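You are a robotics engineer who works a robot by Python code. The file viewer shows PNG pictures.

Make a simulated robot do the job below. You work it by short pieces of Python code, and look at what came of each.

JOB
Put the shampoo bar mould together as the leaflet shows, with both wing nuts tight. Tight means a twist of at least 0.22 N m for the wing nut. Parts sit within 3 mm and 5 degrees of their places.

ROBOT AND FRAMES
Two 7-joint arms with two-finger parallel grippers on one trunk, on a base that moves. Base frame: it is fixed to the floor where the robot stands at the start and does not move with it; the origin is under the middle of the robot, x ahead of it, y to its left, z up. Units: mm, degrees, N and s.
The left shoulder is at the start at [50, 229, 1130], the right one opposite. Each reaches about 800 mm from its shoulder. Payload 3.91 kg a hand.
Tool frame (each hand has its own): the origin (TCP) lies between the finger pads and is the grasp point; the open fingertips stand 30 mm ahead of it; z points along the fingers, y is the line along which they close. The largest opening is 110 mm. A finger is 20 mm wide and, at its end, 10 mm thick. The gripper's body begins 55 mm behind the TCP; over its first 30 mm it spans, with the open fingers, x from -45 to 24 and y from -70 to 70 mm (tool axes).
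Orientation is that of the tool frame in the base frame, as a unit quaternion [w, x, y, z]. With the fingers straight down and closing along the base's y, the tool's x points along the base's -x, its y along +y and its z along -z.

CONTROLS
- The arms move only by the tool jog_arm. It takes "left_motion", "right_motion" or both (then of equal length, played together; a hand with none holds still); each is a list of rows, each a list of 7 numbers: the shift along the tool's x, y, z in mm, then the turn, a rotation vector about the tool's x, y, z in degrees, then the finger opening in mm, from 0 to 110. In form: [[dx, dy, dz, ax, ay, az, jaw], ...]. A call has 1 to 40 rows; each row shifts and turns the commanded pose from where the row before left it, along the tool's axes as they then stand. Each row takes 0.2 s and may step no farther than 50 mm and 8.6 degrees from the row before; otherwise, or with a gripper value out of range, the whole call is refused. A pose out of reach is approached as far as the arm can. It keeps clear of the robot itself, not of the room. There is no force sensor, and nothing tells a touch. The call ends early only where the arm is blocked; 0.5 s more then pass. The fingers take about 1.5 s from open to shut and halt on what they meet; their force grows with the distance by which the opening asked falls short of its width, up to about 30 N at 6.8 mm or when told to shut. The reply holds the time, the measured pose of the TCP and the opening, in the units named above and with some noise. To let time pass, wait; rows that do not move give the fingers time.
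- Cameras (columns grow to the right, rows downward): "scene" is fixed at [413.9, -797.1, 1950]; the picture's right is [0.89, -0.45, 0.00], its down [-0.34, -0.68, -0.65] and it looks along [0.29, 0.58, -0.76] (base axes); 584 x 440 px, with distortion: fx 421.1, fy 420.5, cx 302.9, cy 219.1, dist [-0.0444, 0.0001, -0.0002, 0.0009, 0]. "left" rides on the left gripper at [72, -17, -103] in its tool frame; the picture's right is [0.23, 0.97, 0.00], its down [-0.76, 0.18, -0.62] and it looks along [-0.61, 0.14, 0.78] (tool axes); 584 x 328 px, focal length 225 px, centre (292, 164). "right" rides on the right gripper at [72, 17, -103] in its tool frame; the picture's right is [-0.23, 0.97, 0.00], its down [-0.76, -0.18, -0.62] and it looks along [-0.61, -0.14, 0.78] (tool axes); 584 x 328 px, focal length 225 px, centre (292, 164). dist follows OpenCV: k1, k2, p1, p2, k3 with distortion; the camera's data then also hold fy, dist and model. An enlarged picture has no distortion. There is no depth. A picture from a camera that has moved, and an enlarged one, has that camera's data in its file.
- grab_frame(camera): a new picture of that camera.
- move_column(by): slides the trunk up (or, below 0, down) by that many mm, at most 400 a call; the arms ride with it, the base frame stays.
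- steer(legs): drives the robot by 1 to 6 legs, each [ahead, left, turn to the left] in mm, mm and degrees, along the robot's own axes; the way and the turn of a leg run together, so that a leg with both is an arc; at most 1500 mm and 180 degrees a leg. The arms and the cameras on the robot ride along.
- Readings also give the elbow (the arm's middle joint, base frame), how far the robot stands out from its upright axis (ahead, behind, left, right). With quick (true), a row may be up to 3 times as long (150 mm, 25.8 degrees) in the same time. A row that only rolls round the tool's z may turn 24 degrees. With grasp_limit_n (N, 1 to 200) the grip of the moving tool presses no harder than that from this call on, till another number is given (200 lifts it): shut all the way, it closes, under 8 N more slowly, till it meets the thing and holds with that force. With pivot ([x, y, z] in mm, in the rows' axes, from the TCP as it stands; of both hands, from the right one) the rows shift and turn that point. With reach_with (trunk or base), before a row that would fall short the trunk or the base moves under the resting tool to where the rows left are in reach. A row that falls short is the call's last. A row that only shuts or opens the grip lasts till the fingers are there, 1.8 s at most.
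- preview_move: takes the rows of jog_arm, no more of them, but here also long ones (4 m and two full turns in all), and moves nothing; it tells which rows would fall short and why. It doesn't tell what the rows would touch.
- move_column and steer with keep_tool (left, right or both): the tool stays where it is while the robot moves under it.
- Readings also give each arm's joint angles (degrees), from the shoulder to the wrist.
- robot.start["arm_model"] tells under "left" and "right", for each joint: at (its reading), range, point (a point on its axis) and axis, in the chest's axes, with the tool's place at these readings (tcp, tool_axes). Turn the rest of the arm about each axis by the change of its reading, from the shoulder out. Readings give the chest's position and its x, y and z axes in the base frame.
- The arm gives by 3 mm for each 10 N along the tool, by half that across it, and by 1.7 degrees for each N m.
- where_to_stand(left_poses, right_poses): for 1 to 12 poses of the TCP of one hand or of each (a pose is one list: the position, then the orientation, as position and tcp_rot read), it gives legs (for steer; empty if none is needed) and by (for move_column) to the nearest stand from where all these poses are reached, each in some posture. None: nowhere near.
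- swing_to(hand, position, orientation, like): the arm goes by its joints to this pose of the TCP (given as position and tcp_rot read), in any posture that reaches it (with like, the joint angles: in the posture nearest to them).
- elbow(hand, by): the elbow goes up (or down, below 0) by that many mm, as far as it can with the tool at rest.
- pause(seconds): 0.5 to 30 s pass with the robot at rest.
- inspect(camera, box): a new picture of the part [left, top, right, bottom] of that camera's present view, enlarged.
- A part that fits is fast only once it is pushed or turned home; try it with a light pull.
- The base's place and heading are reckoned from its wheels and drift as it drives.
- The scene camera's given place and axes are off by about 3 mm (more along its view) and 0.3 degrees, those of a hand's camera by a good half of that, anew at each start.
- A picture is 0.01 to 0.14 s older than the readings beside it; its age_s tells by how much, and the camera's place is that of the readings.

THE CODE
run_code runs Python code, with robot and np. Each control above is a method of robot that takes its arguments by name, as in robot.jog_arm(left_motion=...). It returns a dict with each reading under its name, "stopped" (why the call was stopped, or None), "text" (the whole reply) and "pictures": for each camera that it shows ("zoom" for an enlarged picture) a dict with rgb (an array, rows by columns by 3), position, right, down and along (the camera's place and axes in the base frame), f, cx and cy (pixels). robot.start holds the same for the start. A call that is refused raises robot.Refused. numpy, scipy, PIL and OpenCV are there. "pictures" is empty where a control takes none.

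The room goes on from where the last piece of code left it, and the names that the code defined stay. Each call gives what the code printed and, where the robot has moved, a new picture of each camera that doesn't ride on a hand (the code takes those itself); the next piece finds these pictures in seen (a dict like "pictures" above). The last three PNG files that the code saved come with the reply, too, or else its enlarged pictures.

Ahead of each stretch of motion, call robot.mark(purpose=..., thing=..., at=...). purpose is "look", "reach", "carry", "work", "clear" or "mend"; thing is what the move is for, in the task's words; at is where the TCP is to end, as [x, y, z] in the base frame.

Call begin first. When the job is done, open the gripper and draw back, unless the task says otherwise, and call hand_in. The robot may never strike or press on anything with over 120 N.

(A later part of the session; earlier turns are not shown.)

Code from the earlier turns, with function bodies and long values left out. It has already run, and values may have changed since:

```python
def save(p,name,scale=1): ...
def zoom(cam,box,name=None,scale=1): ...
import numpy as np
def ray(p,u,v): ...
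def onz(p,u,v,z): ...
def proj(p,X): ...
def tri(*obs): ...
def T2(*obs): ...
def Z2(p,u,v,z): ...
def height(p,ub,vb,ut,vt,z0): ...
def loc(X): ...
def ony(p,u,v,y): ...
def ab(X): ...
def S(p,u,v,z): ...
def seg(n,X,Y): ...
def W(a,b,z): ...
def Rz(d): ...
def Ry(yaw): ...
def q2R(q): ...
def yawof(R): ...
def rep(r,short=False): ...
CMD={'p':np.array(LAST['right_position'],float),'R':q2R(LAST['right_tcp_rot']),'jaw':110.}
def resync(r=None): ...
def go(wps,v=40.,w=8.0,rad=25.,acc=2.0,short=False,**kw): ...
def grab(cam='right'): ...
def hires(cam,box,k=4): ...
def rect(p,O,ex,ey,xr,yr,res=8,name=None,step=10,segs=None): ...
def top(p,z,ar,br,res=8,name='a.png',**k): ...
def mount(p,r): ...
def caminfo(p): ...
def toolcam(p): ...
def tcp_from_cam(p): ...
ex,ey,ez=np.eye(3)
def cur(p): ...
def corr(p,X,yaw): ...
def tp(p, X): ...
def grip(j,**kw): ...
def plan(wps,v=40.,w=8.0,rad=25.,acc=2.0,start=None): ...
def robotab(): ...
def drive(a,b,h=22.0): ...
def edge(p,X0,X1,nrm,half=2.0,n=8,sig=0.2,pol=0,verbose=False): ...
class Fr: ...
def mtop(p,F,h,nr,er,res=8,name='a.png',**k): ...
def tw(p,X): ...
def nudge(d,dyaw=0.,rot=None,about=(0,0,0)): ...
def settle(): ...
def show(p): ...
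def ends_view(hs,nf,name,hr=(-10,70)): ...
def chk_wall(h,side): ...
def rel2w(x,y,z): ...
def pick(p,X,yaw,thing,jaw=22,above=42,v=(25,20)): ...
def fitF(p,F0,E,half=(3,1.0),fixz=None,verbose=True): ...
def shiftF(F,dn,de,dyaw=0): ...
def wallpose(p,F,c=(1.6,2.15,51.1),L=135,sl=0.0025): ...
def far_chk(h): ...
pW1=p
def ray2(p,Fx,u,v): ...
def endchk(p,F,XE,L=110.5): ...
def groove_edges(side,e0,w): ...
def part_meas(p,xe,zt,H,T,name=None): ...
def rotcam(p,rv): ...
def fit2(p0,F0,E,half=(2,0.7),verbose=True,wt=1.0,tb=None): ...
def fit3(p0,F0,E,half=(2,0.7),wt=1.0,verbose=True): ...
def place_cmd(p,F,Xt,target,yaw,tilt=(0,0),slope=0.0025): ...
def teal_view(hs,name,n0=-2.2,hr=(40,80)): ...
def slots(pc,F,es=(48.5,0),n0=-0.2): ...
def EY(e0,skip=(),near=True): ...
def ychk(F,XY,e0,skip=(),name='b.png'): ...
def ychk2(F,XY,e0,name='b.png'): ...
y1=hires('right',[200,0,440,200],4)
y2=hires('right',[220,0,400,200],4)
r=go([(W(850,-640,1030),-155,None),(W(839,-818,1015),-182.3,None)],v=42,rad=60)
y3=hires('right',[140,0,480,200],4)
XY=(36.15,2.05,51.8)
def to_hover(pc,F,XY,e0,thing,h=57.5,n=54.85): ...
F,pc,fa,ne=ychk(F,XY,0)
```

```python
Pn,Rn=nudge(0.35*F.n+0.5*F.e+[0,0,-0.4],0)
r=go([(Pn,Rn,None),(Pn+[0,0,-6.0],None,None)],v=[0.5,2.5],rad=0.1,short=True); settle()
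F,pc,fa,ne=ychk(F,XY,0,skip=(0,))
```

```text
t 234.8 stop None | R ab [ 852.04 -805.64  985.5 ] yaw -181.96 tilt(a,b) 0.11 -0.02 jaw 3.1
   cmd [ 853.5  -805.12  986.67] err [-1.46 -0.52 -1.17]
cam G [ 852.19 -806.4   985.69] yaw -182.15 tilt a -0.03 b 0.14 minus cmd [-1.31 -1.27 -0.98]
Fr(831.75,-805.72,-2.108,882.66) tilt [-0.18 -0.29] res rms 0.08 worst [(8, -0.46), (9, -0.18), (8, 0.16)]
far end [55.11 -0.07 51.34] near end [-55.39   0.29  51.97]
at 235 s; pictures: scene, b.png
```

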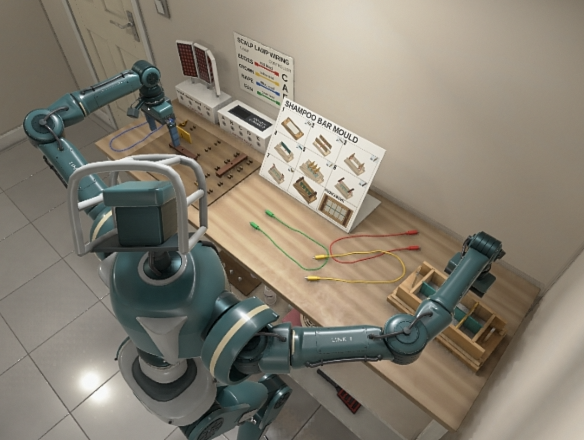

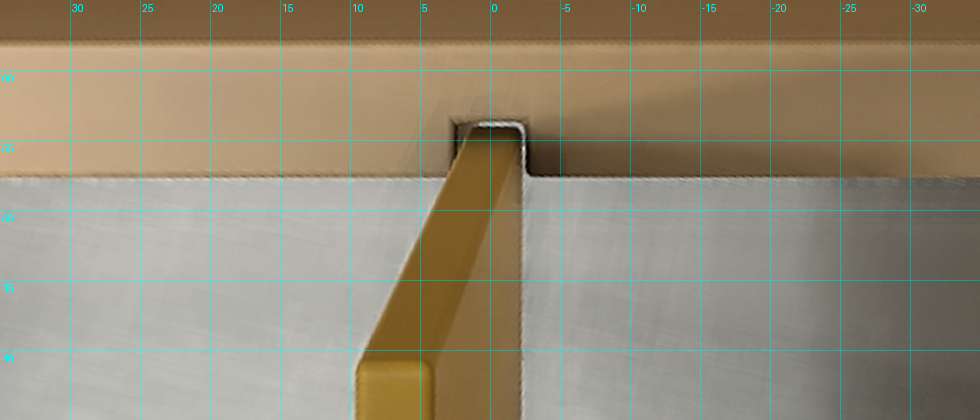

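```python
Pn=CMD['p']+[0,0,-19]-0.15*F.n-0.1*F.e
r=go([(Pn,None,None),(Pn+[0,0,-6.5],None,None)],v=[7,2.5],rad=0.1,short=True); settle()
F,pc,fa,ne=ychk2(F,XY,0)
```

```text
t 237.1 stop None | R ab [ 851.95 -805.61  960.  ] yaw -181.96 tilt(a,b) 0.14 0.09 jaw 3.1
   cmd [ 853.35 -805.22  961.17] err [-1.4  -0.39 -1.17]
cam G [ 852.86 -807.9   960.44] yaw -182.00 tilt a -0.01 b 0.10 minus cmd [-0.49 -2.68 -0.72]
Fr(831.64,-806.98,-1.990,882.93) tilt [-0.19 -0.39] res rms 0.02 worst [(5, 0.09), (2, -0.03), (4, -0.06)]
far end [55.63 -0.36 25.9 ] near end [-54.87  -0.07  26.68]
centre n 0.38 e -0.21 teal near edge [array([-2.2 , -1.64]), array([-1.77, -1.84])]
at 238 s; pictures: scene, b.png
```

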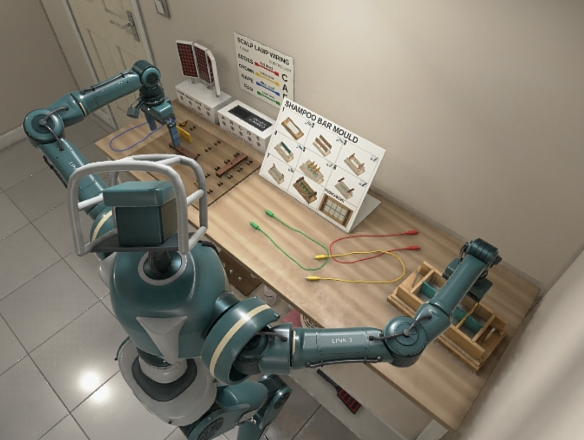

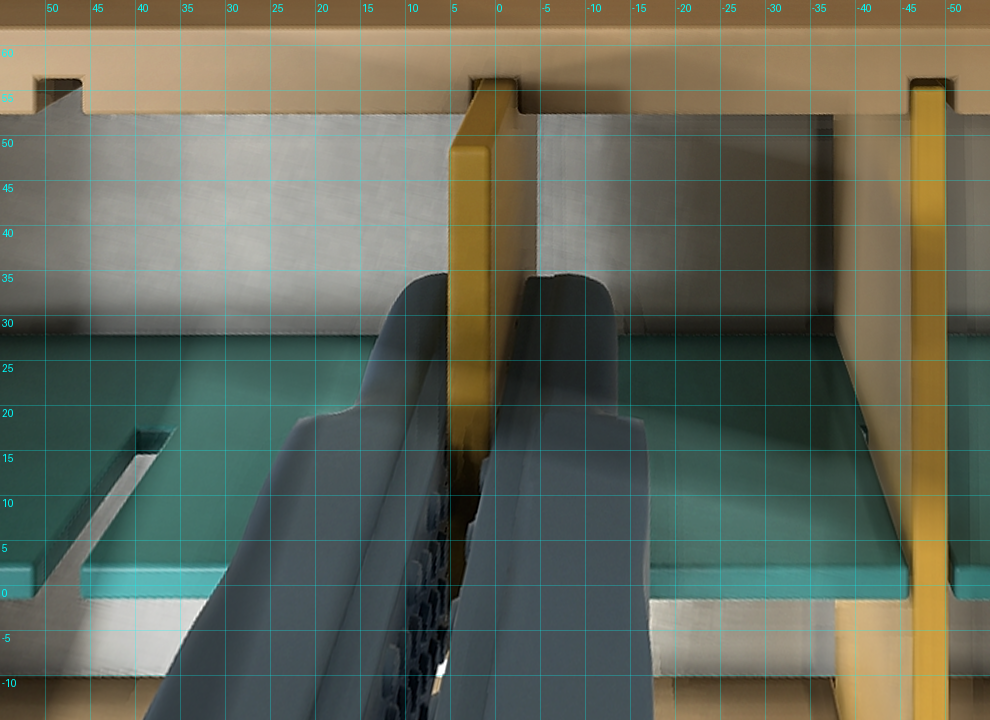

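```python
Pn=CMD['p']+[0,0,-15]-0.25*F.n
r=go([(Pn,None,None),(Pn+[0,0,-6.7],None,None)],v=[6,3],rad=0.1,short=True); settle()
F,pc,fa,ne=ychk2(F,XY,0)
```

```text
t 239.2 stop None | R ab [ 851.09 -806.66  937.5 ] yaw -181.96 tilt(a,b) 0.14 0.09 jaw 3.1
   cmd [ 853.1  -805.21  939.47] err [-2.   -1.45 -1.97]
cam G [ 851.81 -807.1   938.26] yaw -182.17 tilt a -0.10 b 0.10 minus cmd [-1.29 -1.89 -1.21]
Fr(830.74,-806.05,-2.208,882.07) tilt [-0.2  -0.39] res rms 0.03 worst [(2, -0.06), (5, 0.08), (4, -0.08)]
far end [55.4  -0.4   4.52] near end [-55.09  -0.2    5.49]
centre n 0.15 e -0.30 teal near edge [array([-2.18, -1.74]), array([-1.92, -1.95])]
at 240 s; pictures: scene, b.png
```

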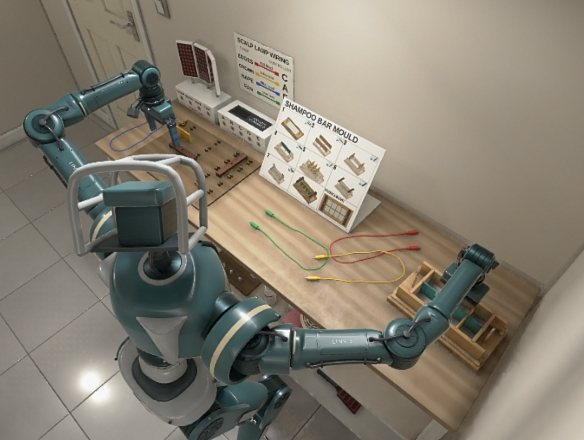

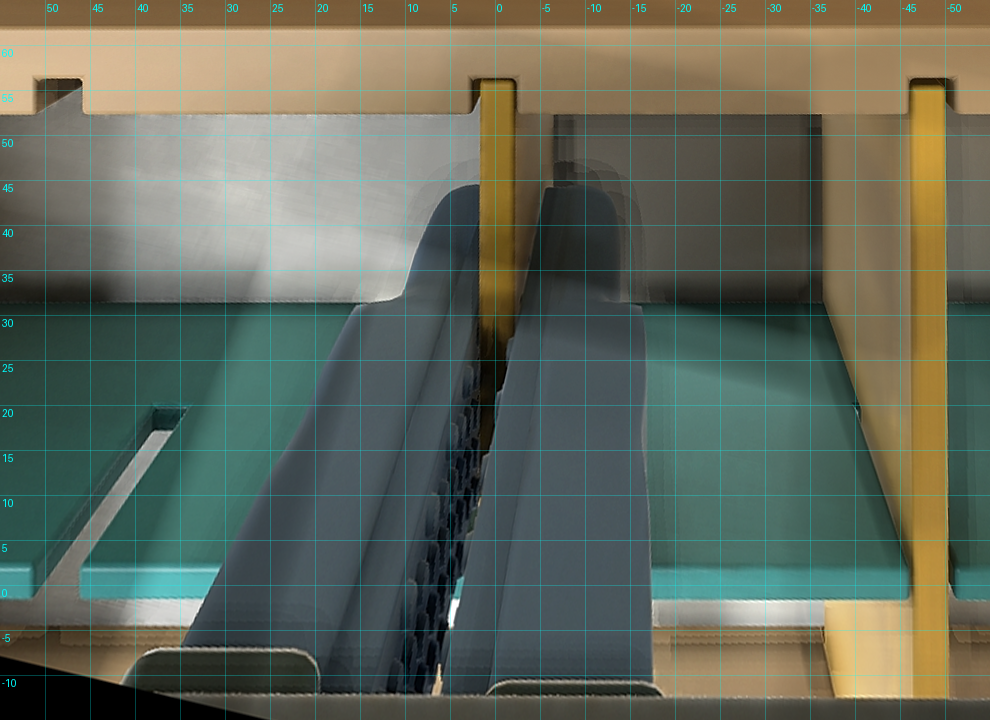

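```python
robot.mark(purpose='clear',thing='second yellow divider',at=(CMD['p']+[0,0,75]).tolist())
r=grip(20)
r=go([(CMD['p']+[0,0,75],None,None)],v=25,short=True)
y9=hires('right',[140,0,480,200],4); save(y9,'c.png',0.8)
rb=robotab()[0]
robot.mark(purpose='reach',thing='third yellow divider',at=W(770,402,919).tolist())
r=go([(W(835,-650,1008),-160,None),(W(786,rb[1]+62,990),-88,None)],v=45,rad=60)
r=drive(226,402-35,25.1); settle()
y1=hires('right',[200,0,440,200],4); show(y1); save(y1,'a.png')
_=top(y1,916,(730,860),(320,475),7,'b.png')
```

```text
t 240.3 stop None | R ab [ 851.   -806.63  937.5 ] yaw -181.96 tilt(a,b) 0.14 0.09 jaw 20.3
t 241.8 stop None | R ab [ 852.08 -806.63 1013.2 ] yaw -181.96 tilt(a,b) 0.25 0.06 jaw 20.3
   cmd [ 853.1  -805.21 1014.47] err [-1.02 -1.42 -1.27]
t 245.2 stop None | R ab [ 789.64 -297.79  986.6 ] yaw -88.49 tilt(a,b) -0.12 -0.22 jaw 20.3
   joints [ 93.9   1.3 -87.1  61.4 -88.   94.7 -28.2] elbow [ 635.33 -554.8  1151.  ] robot [ 267.84 -360.27] 3.0 chest z 1130.8 out [582.0, 295.0, 542.0, 295.0]
   cmd [ 786.   -298.27  990.  ] err [ 3.64  0.48 -3.4 ]
t 252.1 stop None | R ab [750.1  434.55 986.9 ] yaw -88.17 tilt(a,b) -0.09 -0.07 jaw 20.3
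   joints [ 93.9   1.5 -87.   61.7 -87.9  94.7 -28. ] elbow [ 598.08  173.06 1151.8 ] robot [230.53 370.63] 3.4 chest z 1130.7 out [581.0, 295.0, 542.0, 295.0]
   cmd [749.58 432.65 990.  ] err [ 0.52  1.9  -3.1 ] yaw -87.64
cam G [753.36 434.49 987.81] yaw -88.17 tilt a -0.09 b -0.08 minus cmd [ 3.78  1.84 -2.19]
at 253 s; pictures: scene, c.png, a.png, b.png
```

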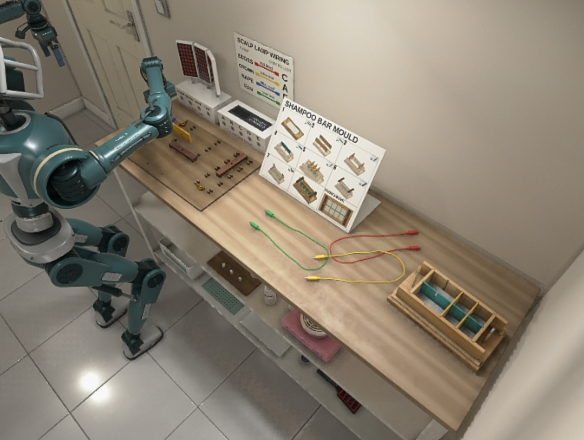

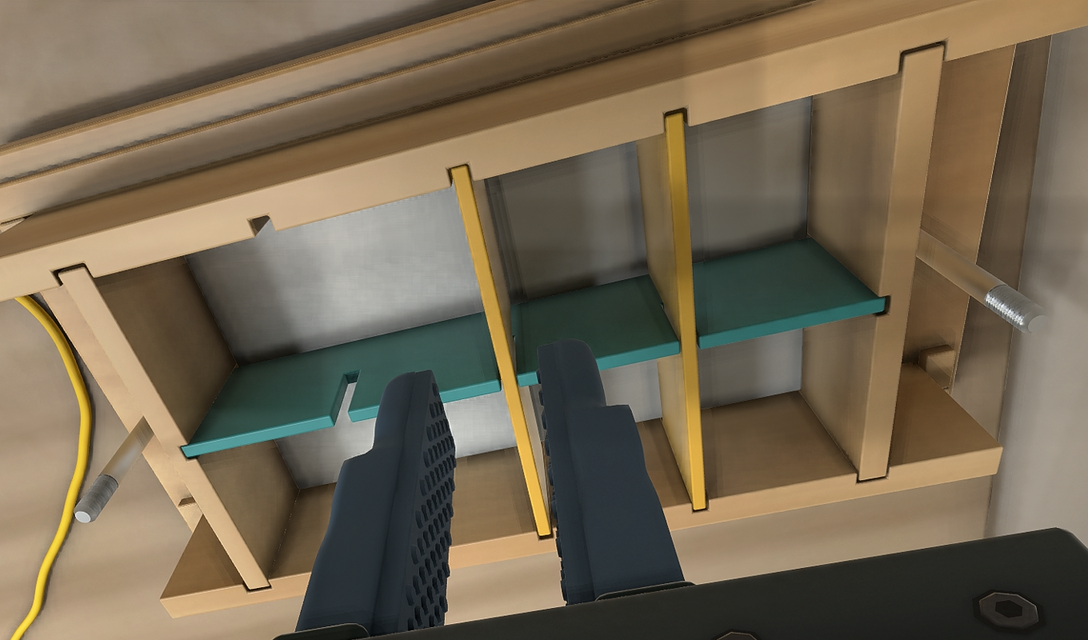

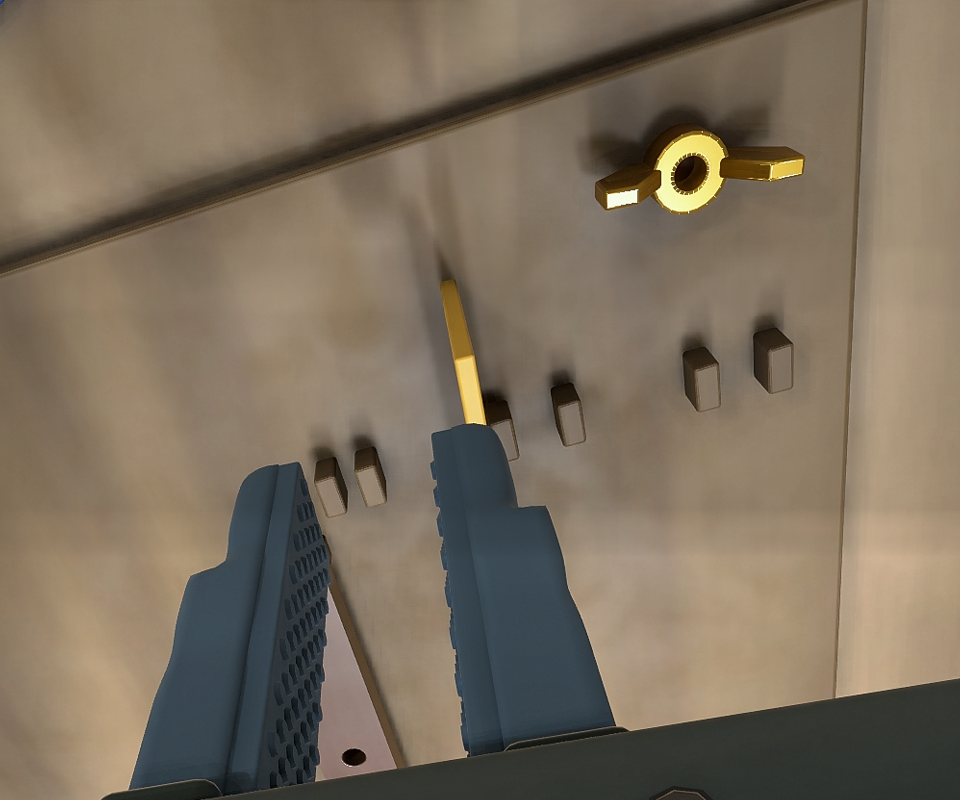

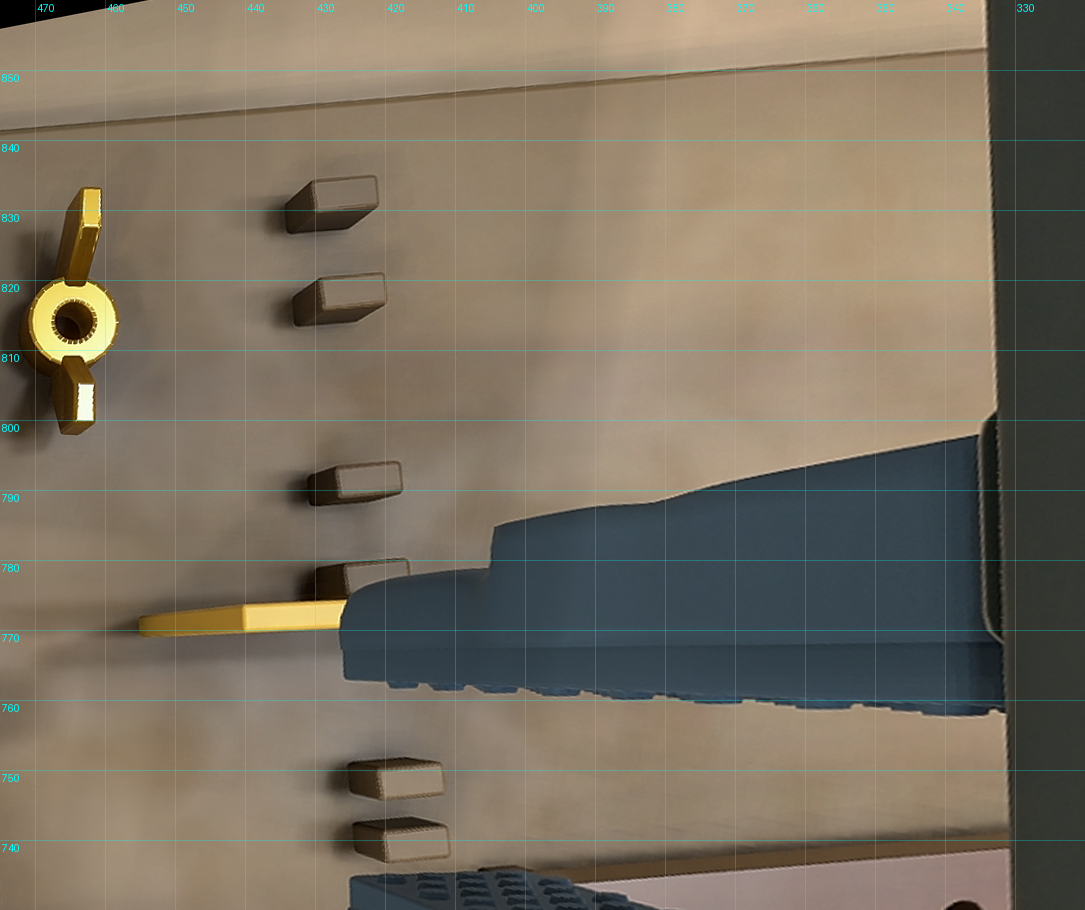

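```python
nutpic=hires('right',[340,15,410,65],6)
_=top(nutpic,878,(795,860),(430,485),12,'a.png',step=5)
zs2=zoom('scene',[168,112,192,132],'c.png',1.5)
r=pick(y1,W(773.4,404.8,918.5),-87.5,'third yellow divider',20,above=45,v=(25,18))
y2=hires('right',[220,0,400,200],4); show(y2)
_=rect(toolcam(y2),np.array([0,0,2.5]),ey,ex,(-25,25),(-25,60),8,'b.png',step=5)
```

```text
t 254.3 stop None | R ab [769.48 403.21 918.1 ] yaw -87.66 tilt(a,b) -0.09 -0.07 jaw 20.3
   cmd [769.62 402.96 920.69] err [-0.14  0.25 -2.59]
cam G [773.15 404.28 919.3 ] yaw -87.70 tilt a -0.25 b -0.28 minus cmd [ 3.54  1.33 -1.39]
at 254 s; pictures: scene, a.png, c.png, b.png
```

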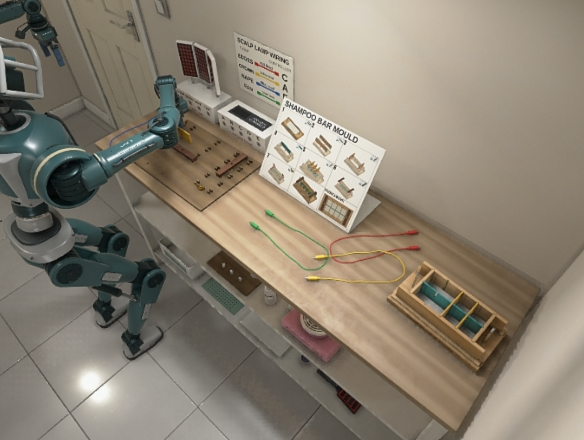

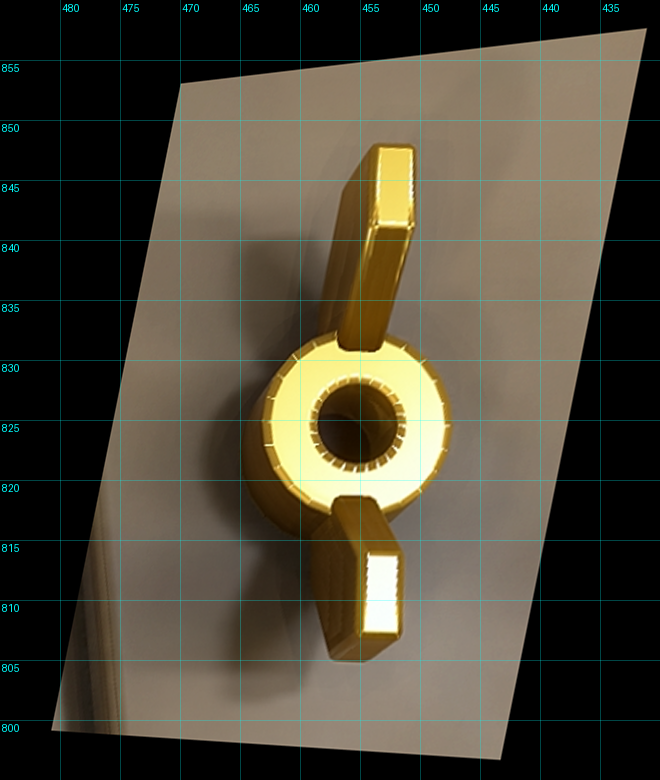

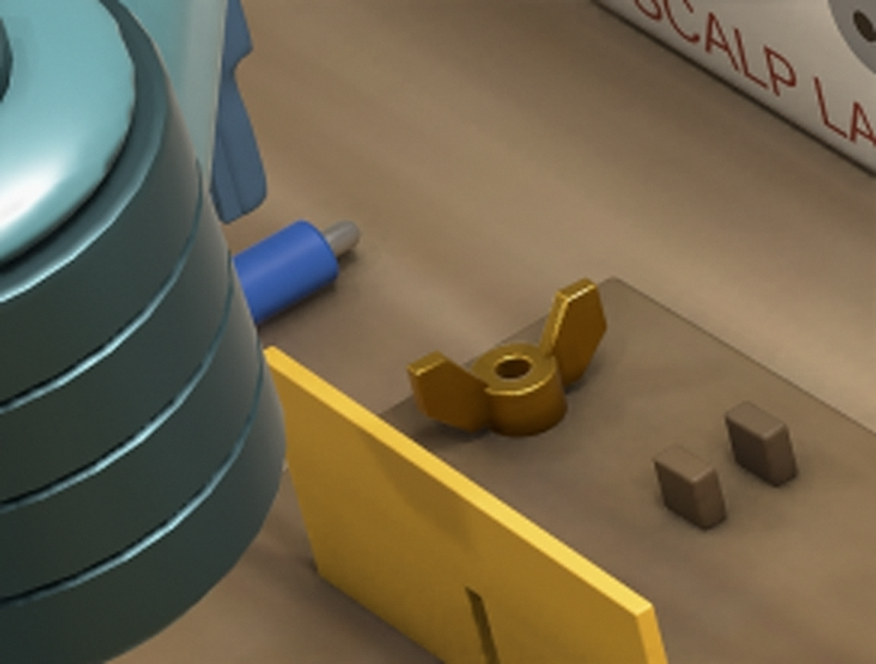

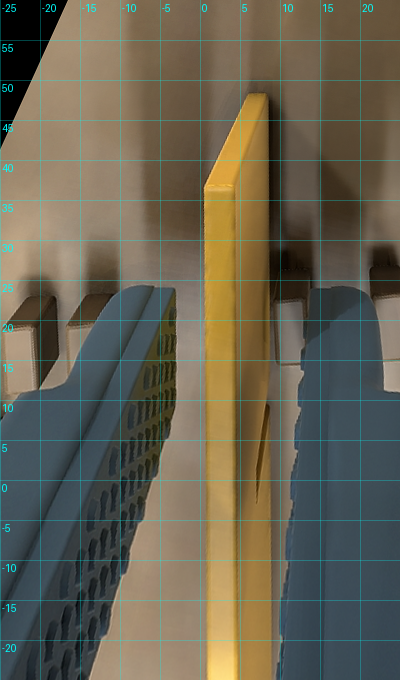

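```python
r=grip(0)
robot.mark(purpose='carry',thing='third yellow divider',at=W(863,-752,938).tolist())
r=go([(CMD['p']+[0,0,20],None,None),(CMD['p']+[0,0,110],None,None)],v=[10,30],short=True)
assert r['right_opening']>1.5
r=drive(270,-305,25.4)
assert r['right_opening']>1.5 and not r['stopped']
r=go([(W(845,-560,1030),-150,None),(W(862,-752,1015),-181.3,None)],v=42,rad=60); settle()
y3=hires('right',[140,0,480,200],4); show(y3)
_=mtop(y3,F,55,(-70,85),(-40,140),6.5,'c.png')
part_meas(y3,36.8,2.5,49.8,4,'b.png')
```

```text
t 255.1 stop None | R ab [769.48 403.21 918.1 ] yaw -87.66 tilt(a,b) -0.09 -0.07 jaw 3.1
t 257.0 stop None | R ab [ 769.83  403.28 1028.2 ] yaw -87.66 tilt(a,b) -0.09 -0.07 jaw 3.1
   cmd [ 769.62  402.96 1030.69] err [ 0.21  0.33 -2.49]
t 263.2 stop None | R ab [ 815.66 -265.16 1028.8 ] yaw -87.60 tilt(a,b) -0.09 -0.07 jaw 3.1
   joints [ 97.6   4.  -85.4  58.8 -86.1  98.5 -33.6] elbow [ 647.31 -506.47 1169.9 ] robot [ 277.18 -301.92] 3.7 chest z 1130.8 out [599.0, 295.0, 542.0, 295.0]
   cmd [ 814.6  -263.9  1030.69] err [ 1.06 -1.26 -1.89] yaw -86.73
t 266.7 stop None | R ab [ 857.49 -754.24 1013.4 ] yaw -181.83 tilt(a,b) -0.11 0.02 jaw 3.1
   joints [ 96.5  51.3 -86.   49.3 -92.8  99.6   3.3] elbow [ 560.36 -739.03 1155.8 ] robot [ 277.22 -301.83] 3.7 chest z 1130.9 out [652.0, 295.0, 542.0, 547.0]
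   cmd [ 862. -752. 1015.] err [-4.51 -2.24 -1.6 ]
cam G [ 859.13 -755.33 1013.75] yaw -181.76 tilt a -0.10 b 0.07 minus cmd [-2.87 -3.33 -1.25]
top y0 [-0.65  0.28] bot y1 [3.99 4.05] top end [36.58 36.56] bot end [36.7 36.7]
at 267 s; pictures: scene, c.png, b.png
```

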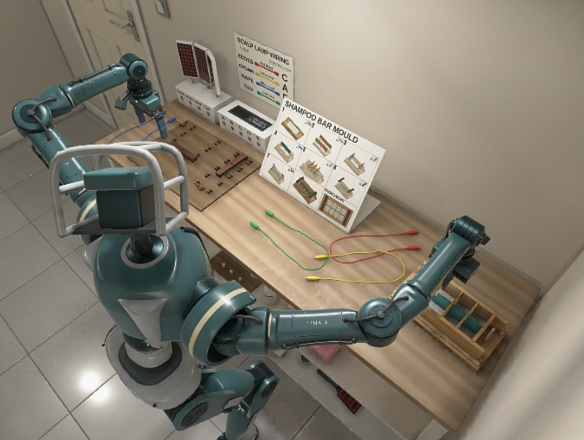

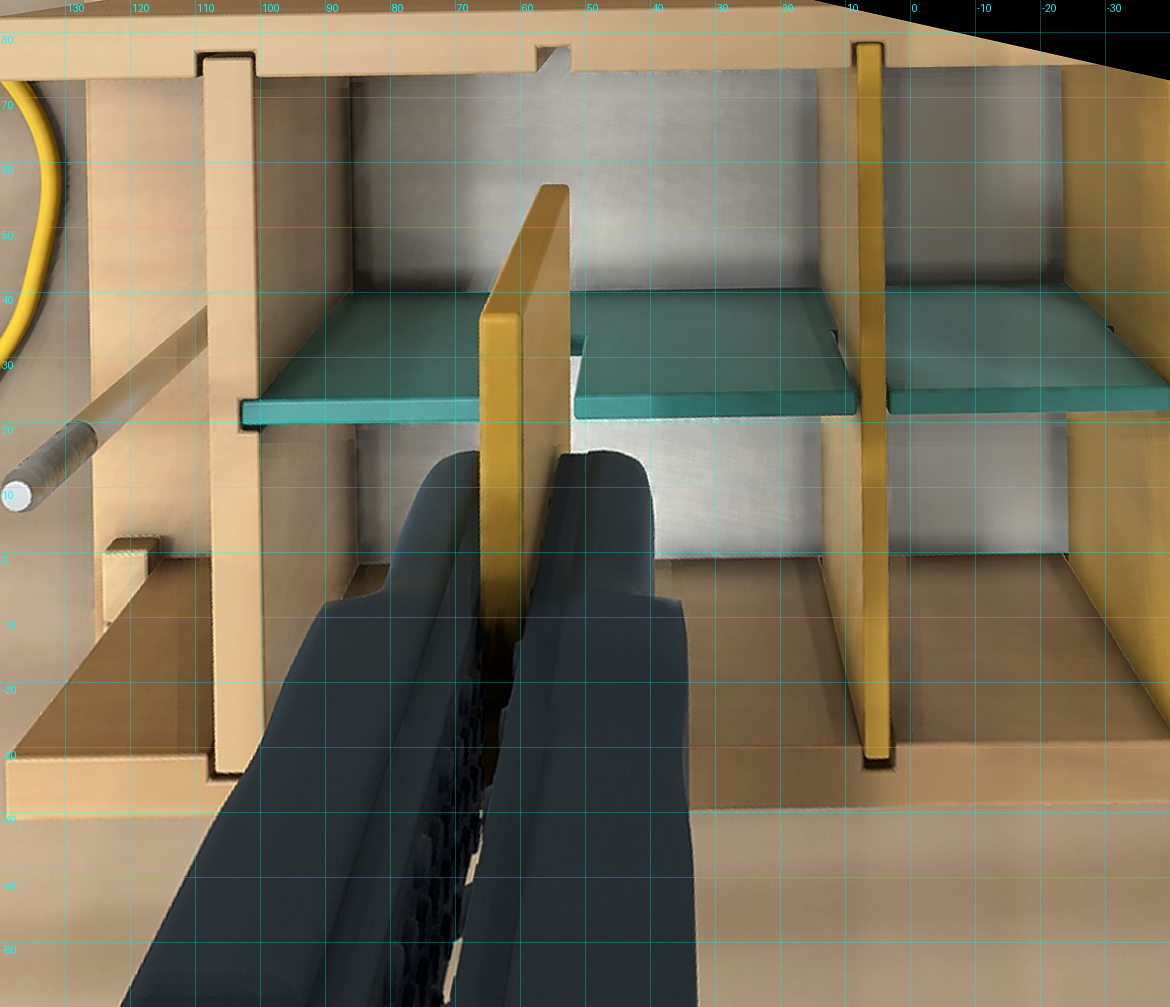

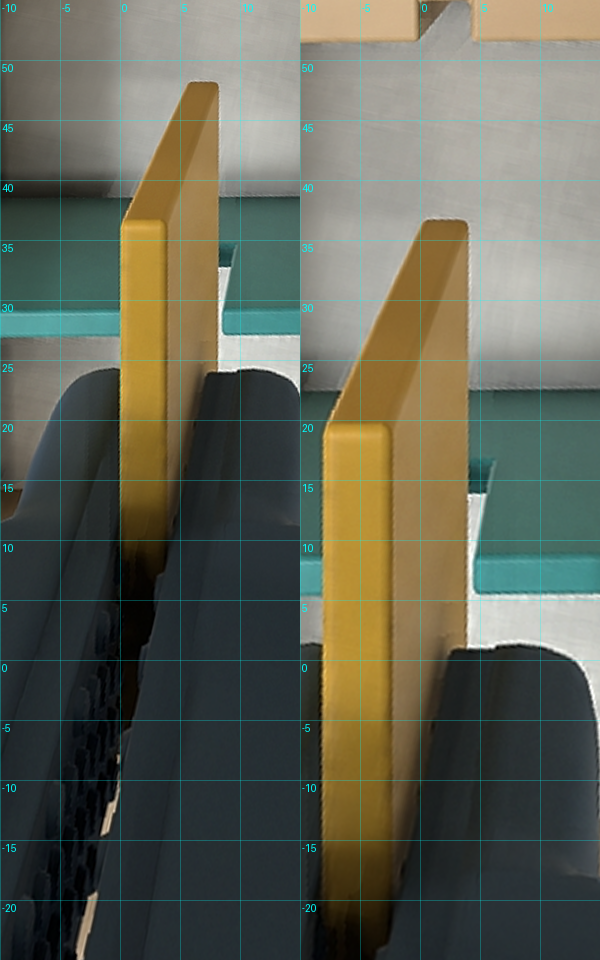

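```python
F=shiftF(F,22.3,5.6,0.8)
F,pc=fit3(y3,F,EY(48.5)+[((-62.3,-40,55),(-62.3,20,55),(1,0,0),0),((-62.3,105,55),(-62.3,130,55),(1,0,0),0)],half=(1.5,0.7))
XY=(36.7,2.1,52.3)
to_hover(pc,F,XY,48.6,'third yellow divider',n=55.2)
F,pc,fa,ne=ychk(F,XY,48.5)
```

```text
Fr(851.93,-801.24,-1.400,881.96) tilt [ 0.01 -0.4 ] res rms 0.10 worst [(11, 0.6), (10, -0.44), (9, -0.19)]
shift [ 14.28   2.46 -22.18] dyaw 0.51 rot(a,b) [ 0.03 -0.2 ]
t 268.4 stop None | R ab [ 870.85 -751.88  990.3 ] yaw -181.13 tilt(a,b) 0.16 -0.38 jaw 3.1
   cmd [ 876.13 -750.24  992.69] err [-5.28 -1.63 -2.39]
cam G [ 873.24 -754.74  992.4 ] yaw -181.35 tilt a 0.18 b -0.26 minus cmd [-2.9  -4.5  -0.29]
Fr(852.38,-802.85,-1.516,883.26) tilt [-0.11 -0.26] res rms 0.06 worst [(10, -0.24), (6, -0.27), (8, 0.19)]
far end [55.03 48.41 57.09] near end [-55.46  48.37  57.24]
at 269 s; pictures: scene, b.png
```

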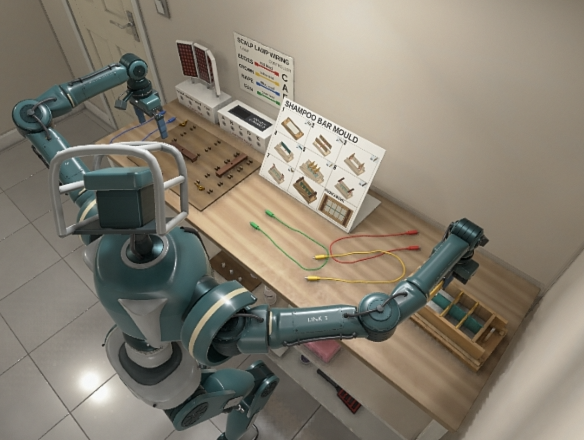

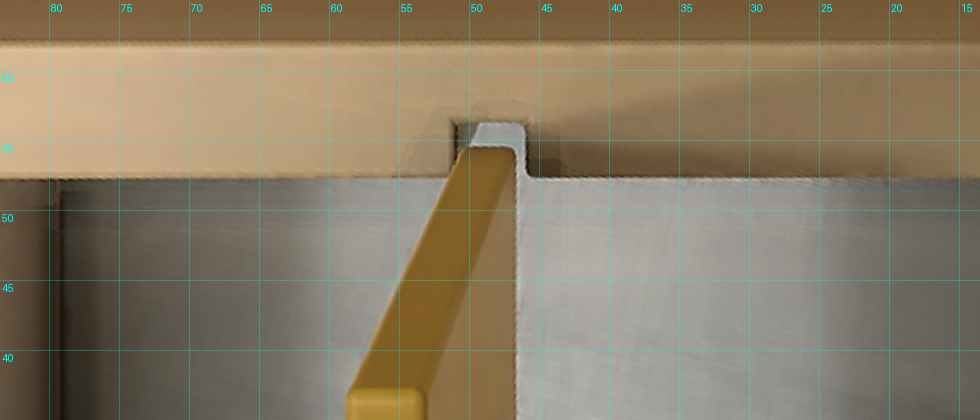

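```python
r=go([(CMD['p']+[0,0,-6.5]+0.1*F.e,None,None)],v=2.5,short=True); settle()
F,pc,fa,ne=ychk(F,XY,48.5,skip=(48.5,))
```

```text
t 270.0 stop None | R ab [ 871.97 -752.33  985.3 ] yaw -181.27 tilt(a,b) 0.18 -0.27 jaw 3.1
   cmd [ 876.14 -750.14  986.19] err [-4.17 -2.18 -0.89]
cam G [ 871.11 -753.73  984.83] yaw -181.23 tilt a 0.09 b -0.22 minus cmd [-5.03 -3.58 -1.36]
Fr(850.69,-801.63,-1.389,881.86) tilt [-0.11 -0.13] res rms 0.11 worst [(3, -0.63), (3, -0.58), (4, 0.18)]
far end [54.97 48.18 50.77] near end [-55.53  48.15  50.86]
at 271 s; pictures: scene, b.png
```

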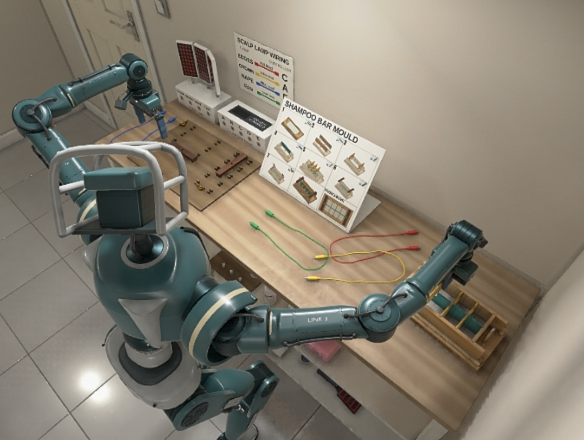

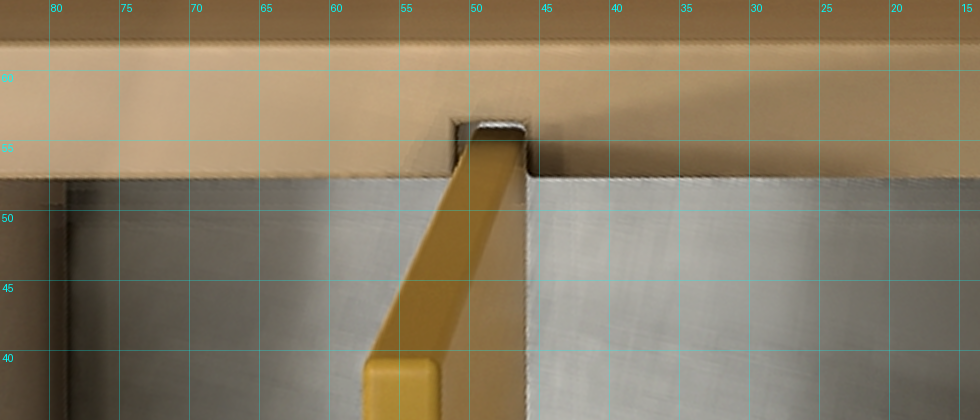

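```python
Pn=CMD['p']+[0,0,-18.5]+0.05*F.n+0.3*F.e
r=go([(Pn,None,None),(Pn+[0,0,-6.5],None,None)],v=[7,2.5],rad=0.1,short=True); settle()
F,pc,fa,ne=ychk2(F,XY,48.5)
```

```text
t 272.4 stop None | R ab [ 872.06 -751.29  959.5 ] yaw -181.27 tilt(a,b) 0.18 -0.27 jaw 3.1
   cmd [ 876.19 -749.84  961.19] err [-4.13 -1.44 -1.69]
cam G [ 873.15 -753.97  959.17] yaw -181.26 tilt a 0.21 b -0.21 minus cmd [-3.05 -4.12 -2.02]
Fr(851.30,-802.09,-1.416,880.65) tilt [-0.19 -0.4 ] res rms 0.16 worst [(5, -0.58), (5, -0.55), (4, 0.45)]
far end [55.78 48.25 26.55] near end [-54.71  48.23  26.9 ]
centre n 0.53 e 48.24 teal near edge [array([-2.  , -2.38]), array([-2.29, -2.36])]
at 273 s; pictures: scene, b.png
```

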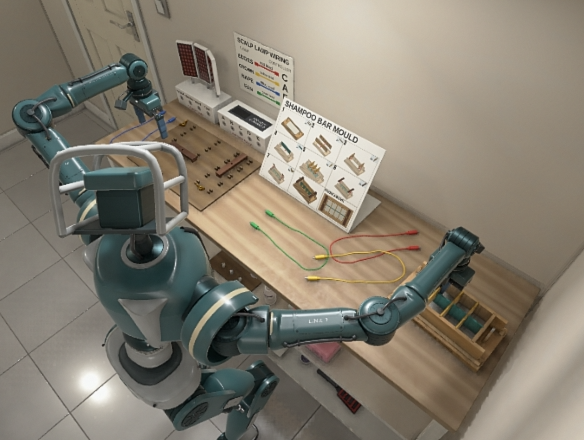

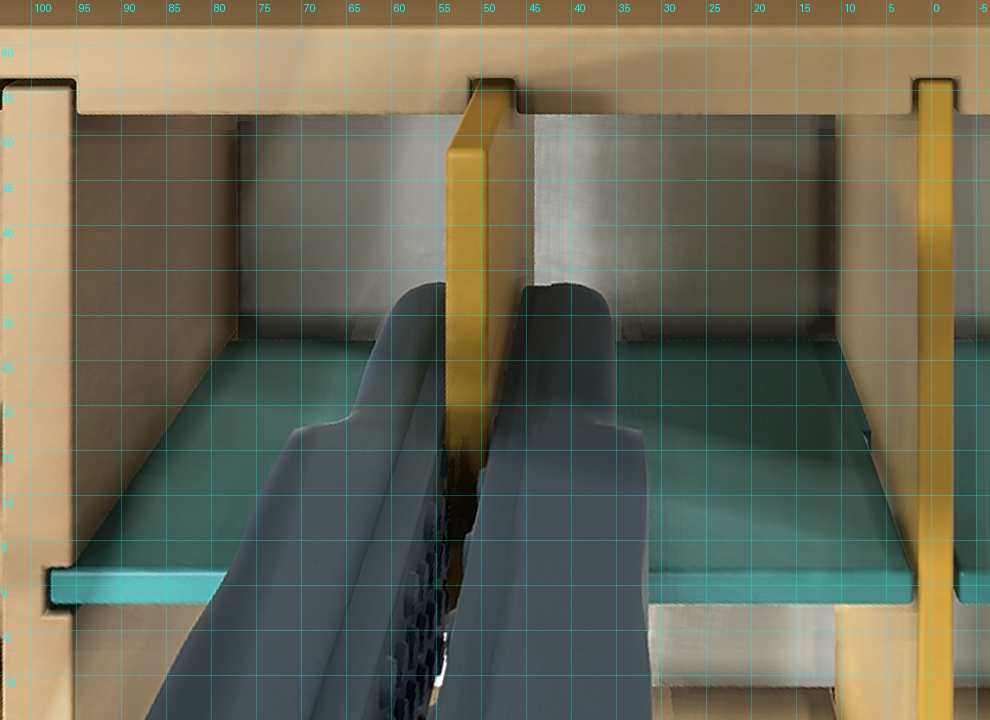

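```python
Pn=CMD['p']+[0,0,-15]-0.3*F.n
r=go([(Pn,None,None),(Pn+[0,0,-7.2],None,None)],v=[6,3],rad=0.1,short=True); settle()
F.z=882.2
F_,pc,fa,ne=ychk2(F,XY,48.5)
```

```text
t 274.6 stop None | R ab [ 870.61 -751.67  939.3 ] yaw -181.38 tilt(a,b) -0.18 -0.31 jaw 3.1
   cmd [ 875.89 -749.84  938.99] err [-5.28 -1.84  0.31]
cam G [ 871.2  -753.15  939.39] yaw -181.41 tilt a -0.05 b -0.26 minus cmd [-4.7  -3.31  0.4 ]
Fr(850.48,-801.24,-1.466,881.80) tilt [-0.19 -0.4 ] res rms 0.10 worst [(4, 0.44), (4, 0.39), (3, -0.34)]
far end [54.37 48.09  5.47] near end [-56.12  48.26   6.32]
centre n -0.87 e 48.17 teal near edge [array([-2.16, -3.2 ]), array([-2.71, -2.68])]
at 275 s; pictures: scene, b.png
```

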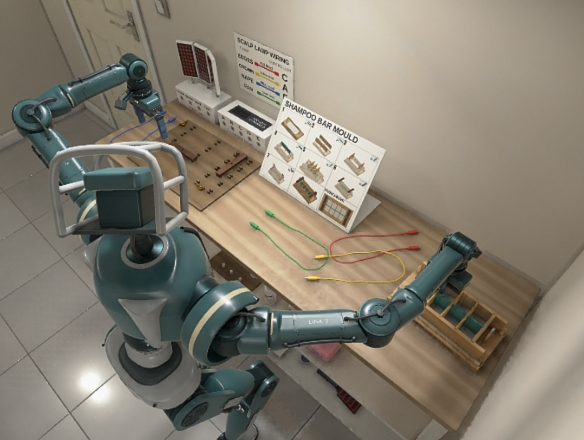

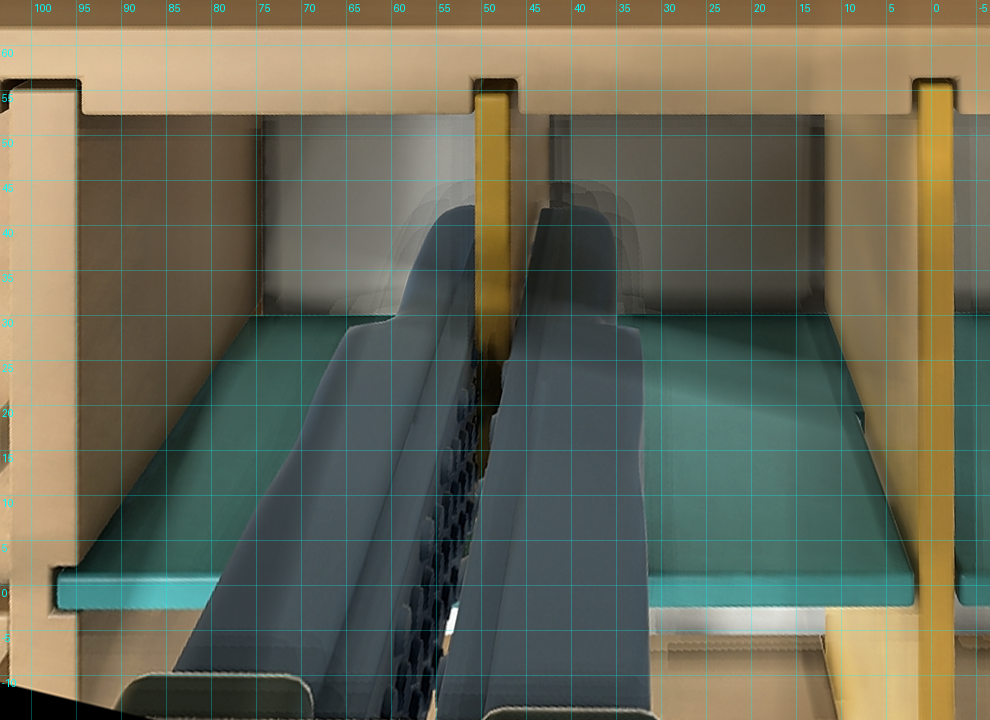

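```python
robot.mark(purpose='clear',thing='third yellow divider',at=(CMD['p']+[0,0,75]).tolist())
r=grip(20)
r=go([(CMD['p']+[0,0,75],None,None)],v=25,short=True); settle()
y10=hires('right',[120,0,520,200],4); save(y10,'a.png',0.75)
tt=toolcam(pW1)
for uv in [(945,331),(252,440)]: print('rail lower corner',Z2(tt,*uv,-55))
def onx(p,u,v,x):
    o,d=ray(p,u/2,v/2); return o+d*(x-o[0])/d[0]
for uv in [(1054,440),(180,548),(1040,462),(190,565),(1168,580),(120,656)]: print('front face',onx(tt,*uv,24))
zl=zoom('scene',[120,50,190,140],'b.png',2)
zr=zoom('scene',[425,210,495,300],'c.png',2)
```

```text
t 276.2 stop None | R ab [ 870.47 -751.5   936.7 ] yaw -181.38 tilt(a,b) 0.27 0.18 jaw 20.0
t 277.5 stop None | R ab [ 870.42 -749.76 1011.7 ] yaw -181.38 tilt(a,b) 0.27 0.18 jaw 20.0
   cmd [ 875.89 -749.84 1013.99] err [-5.48  0.08 -2.29]
rail lower corner [ 24.63  55.26 -55.  ]
rail lower corner [ 25.61 -50.02 -55.  ]
front face [ 24.    55.76 -72.36]
front face [ 24.   -51.59 -71.79]
front face [ 24.    52.89 -74.57]
front face [ 24.   -47.83 -74.44]
front face [ 24.    54.1  -85.88]
front face [ 24.   -49.29 -84.45]
at 278 s; pictures: scene, a.png, b.png, c.png
```

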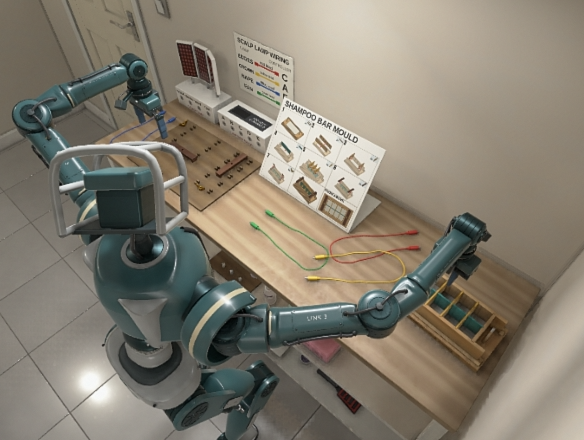

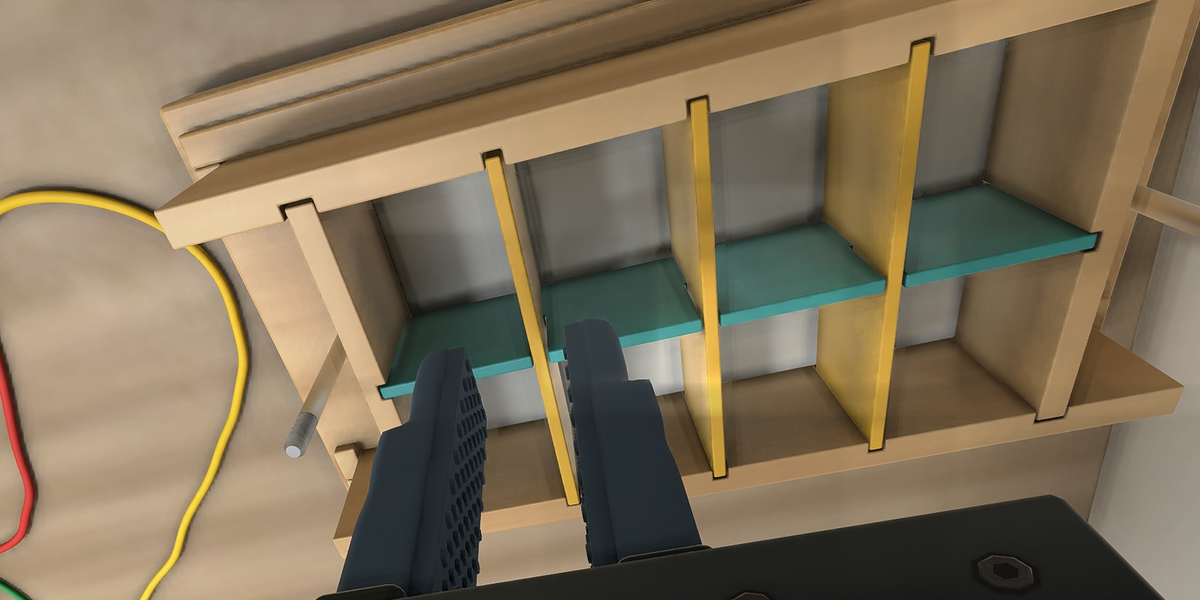

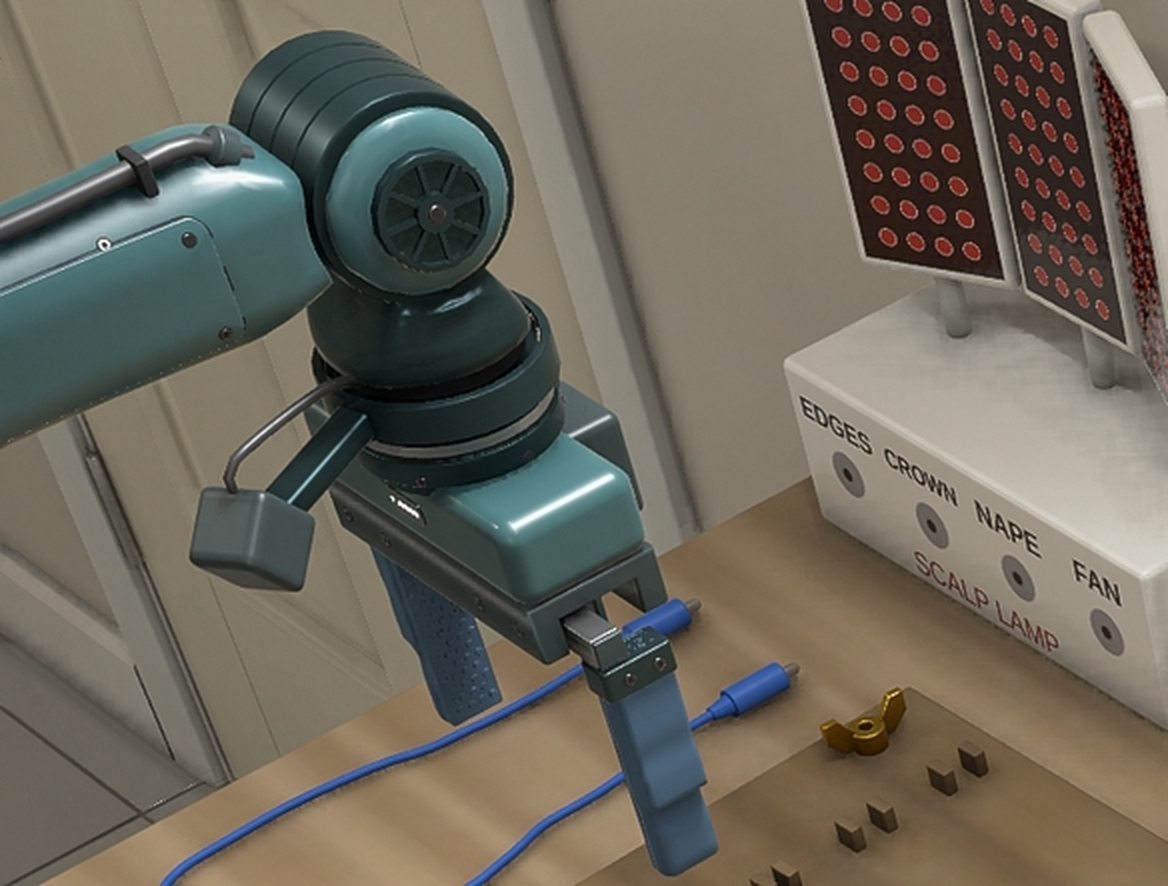

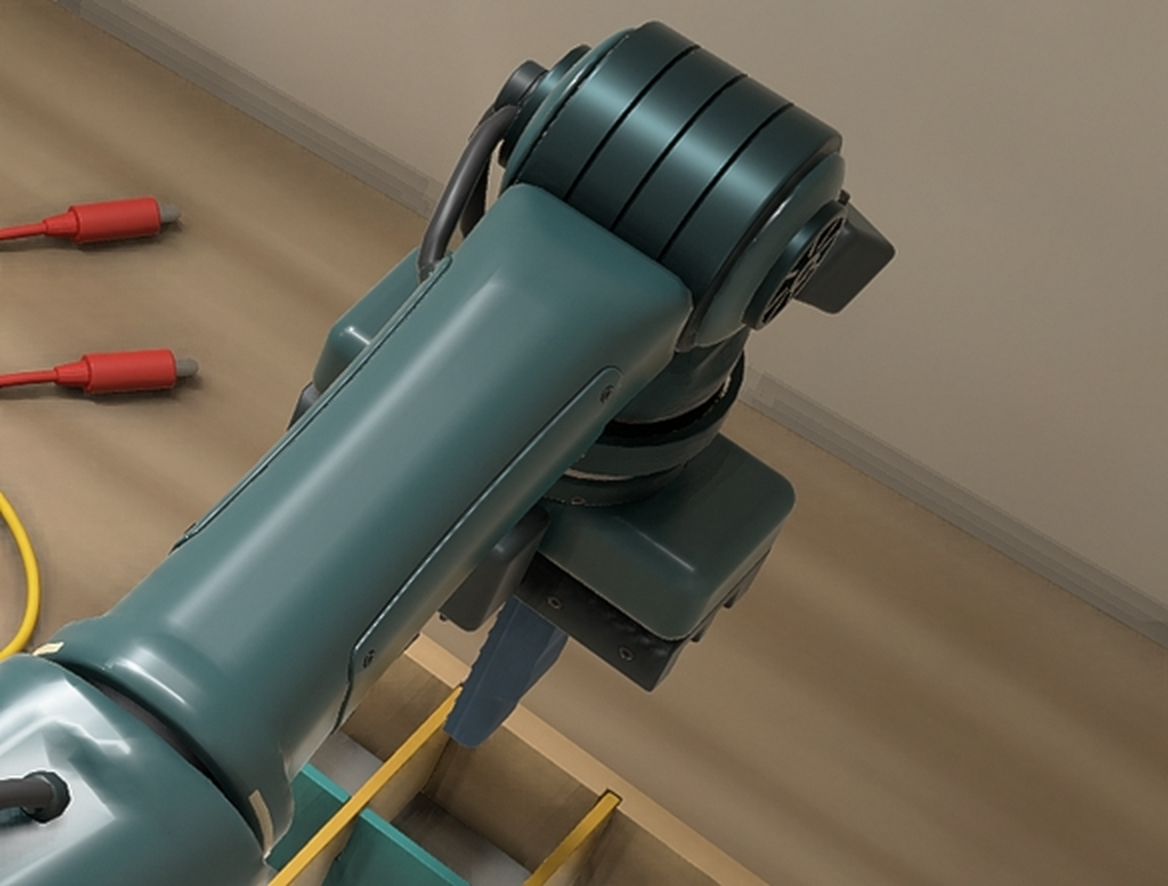

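```python
rb=robotab()[0]
robot.mark(purpose='reach',thing='first clamp bar',at=W(815,117,907).tolist())
r=go([(W(860,-600,1005),None,None),(W(832,rb[1]+40,975),-175.3,38)],v=45,rad=60)
r=drive(254,78,25.7); settle()
b1=hires('right',[200,0,440,200],4); show(b1); save(b1,'a.png')
_=top(b1,886,(735,885),(50,190),7,'b.png')
```

```text
t 281.0 stop None | R ab [ 834.71 -262.07  970.9 ] yaw -175.99 tilt(a,b) -0.05 -0.34 jaw 38.1
   joints [ 92.    2.  -87.   53.8 -90.3  94.   51.4] elbow [ 649.32 -495.63 1141.8 ] robot [ 277.22 -301.83] 3.7 chest z 1131.0 out [661.0, 295.0, 542.0, 295.0]
   cmd [ 832.   -261.83  975.  ] err [ 2.71 -0.24 -4.1 ]
t 284.9 stop None | R ab [813.92 120.26 971.7 ] yaw -175.40 tilt(a,b) 0.08 -0.24 jaw 38.1
   joints [ 92.1   2.1 -87.   54.1 -90.3  93.9  51.5] elbow [ 629.81 -117.05 1143.6 ] robot [254.79  79.11] 4.1 chest z 1130.3 out [661.0, 295.0, 542.0, 295.0]
   cmd [812.36 120.51 975.  ] err [ 1.56 -0.25 -3.3 ] yaw -174.92
cam G [814.92 119.32 972.12] yaw -175.40 tilt a -0.04 b -0.24 minus cmd [ 2.56 -1.19 -2.88]
at 285 s; pictures: scene, a.png, b.png
```

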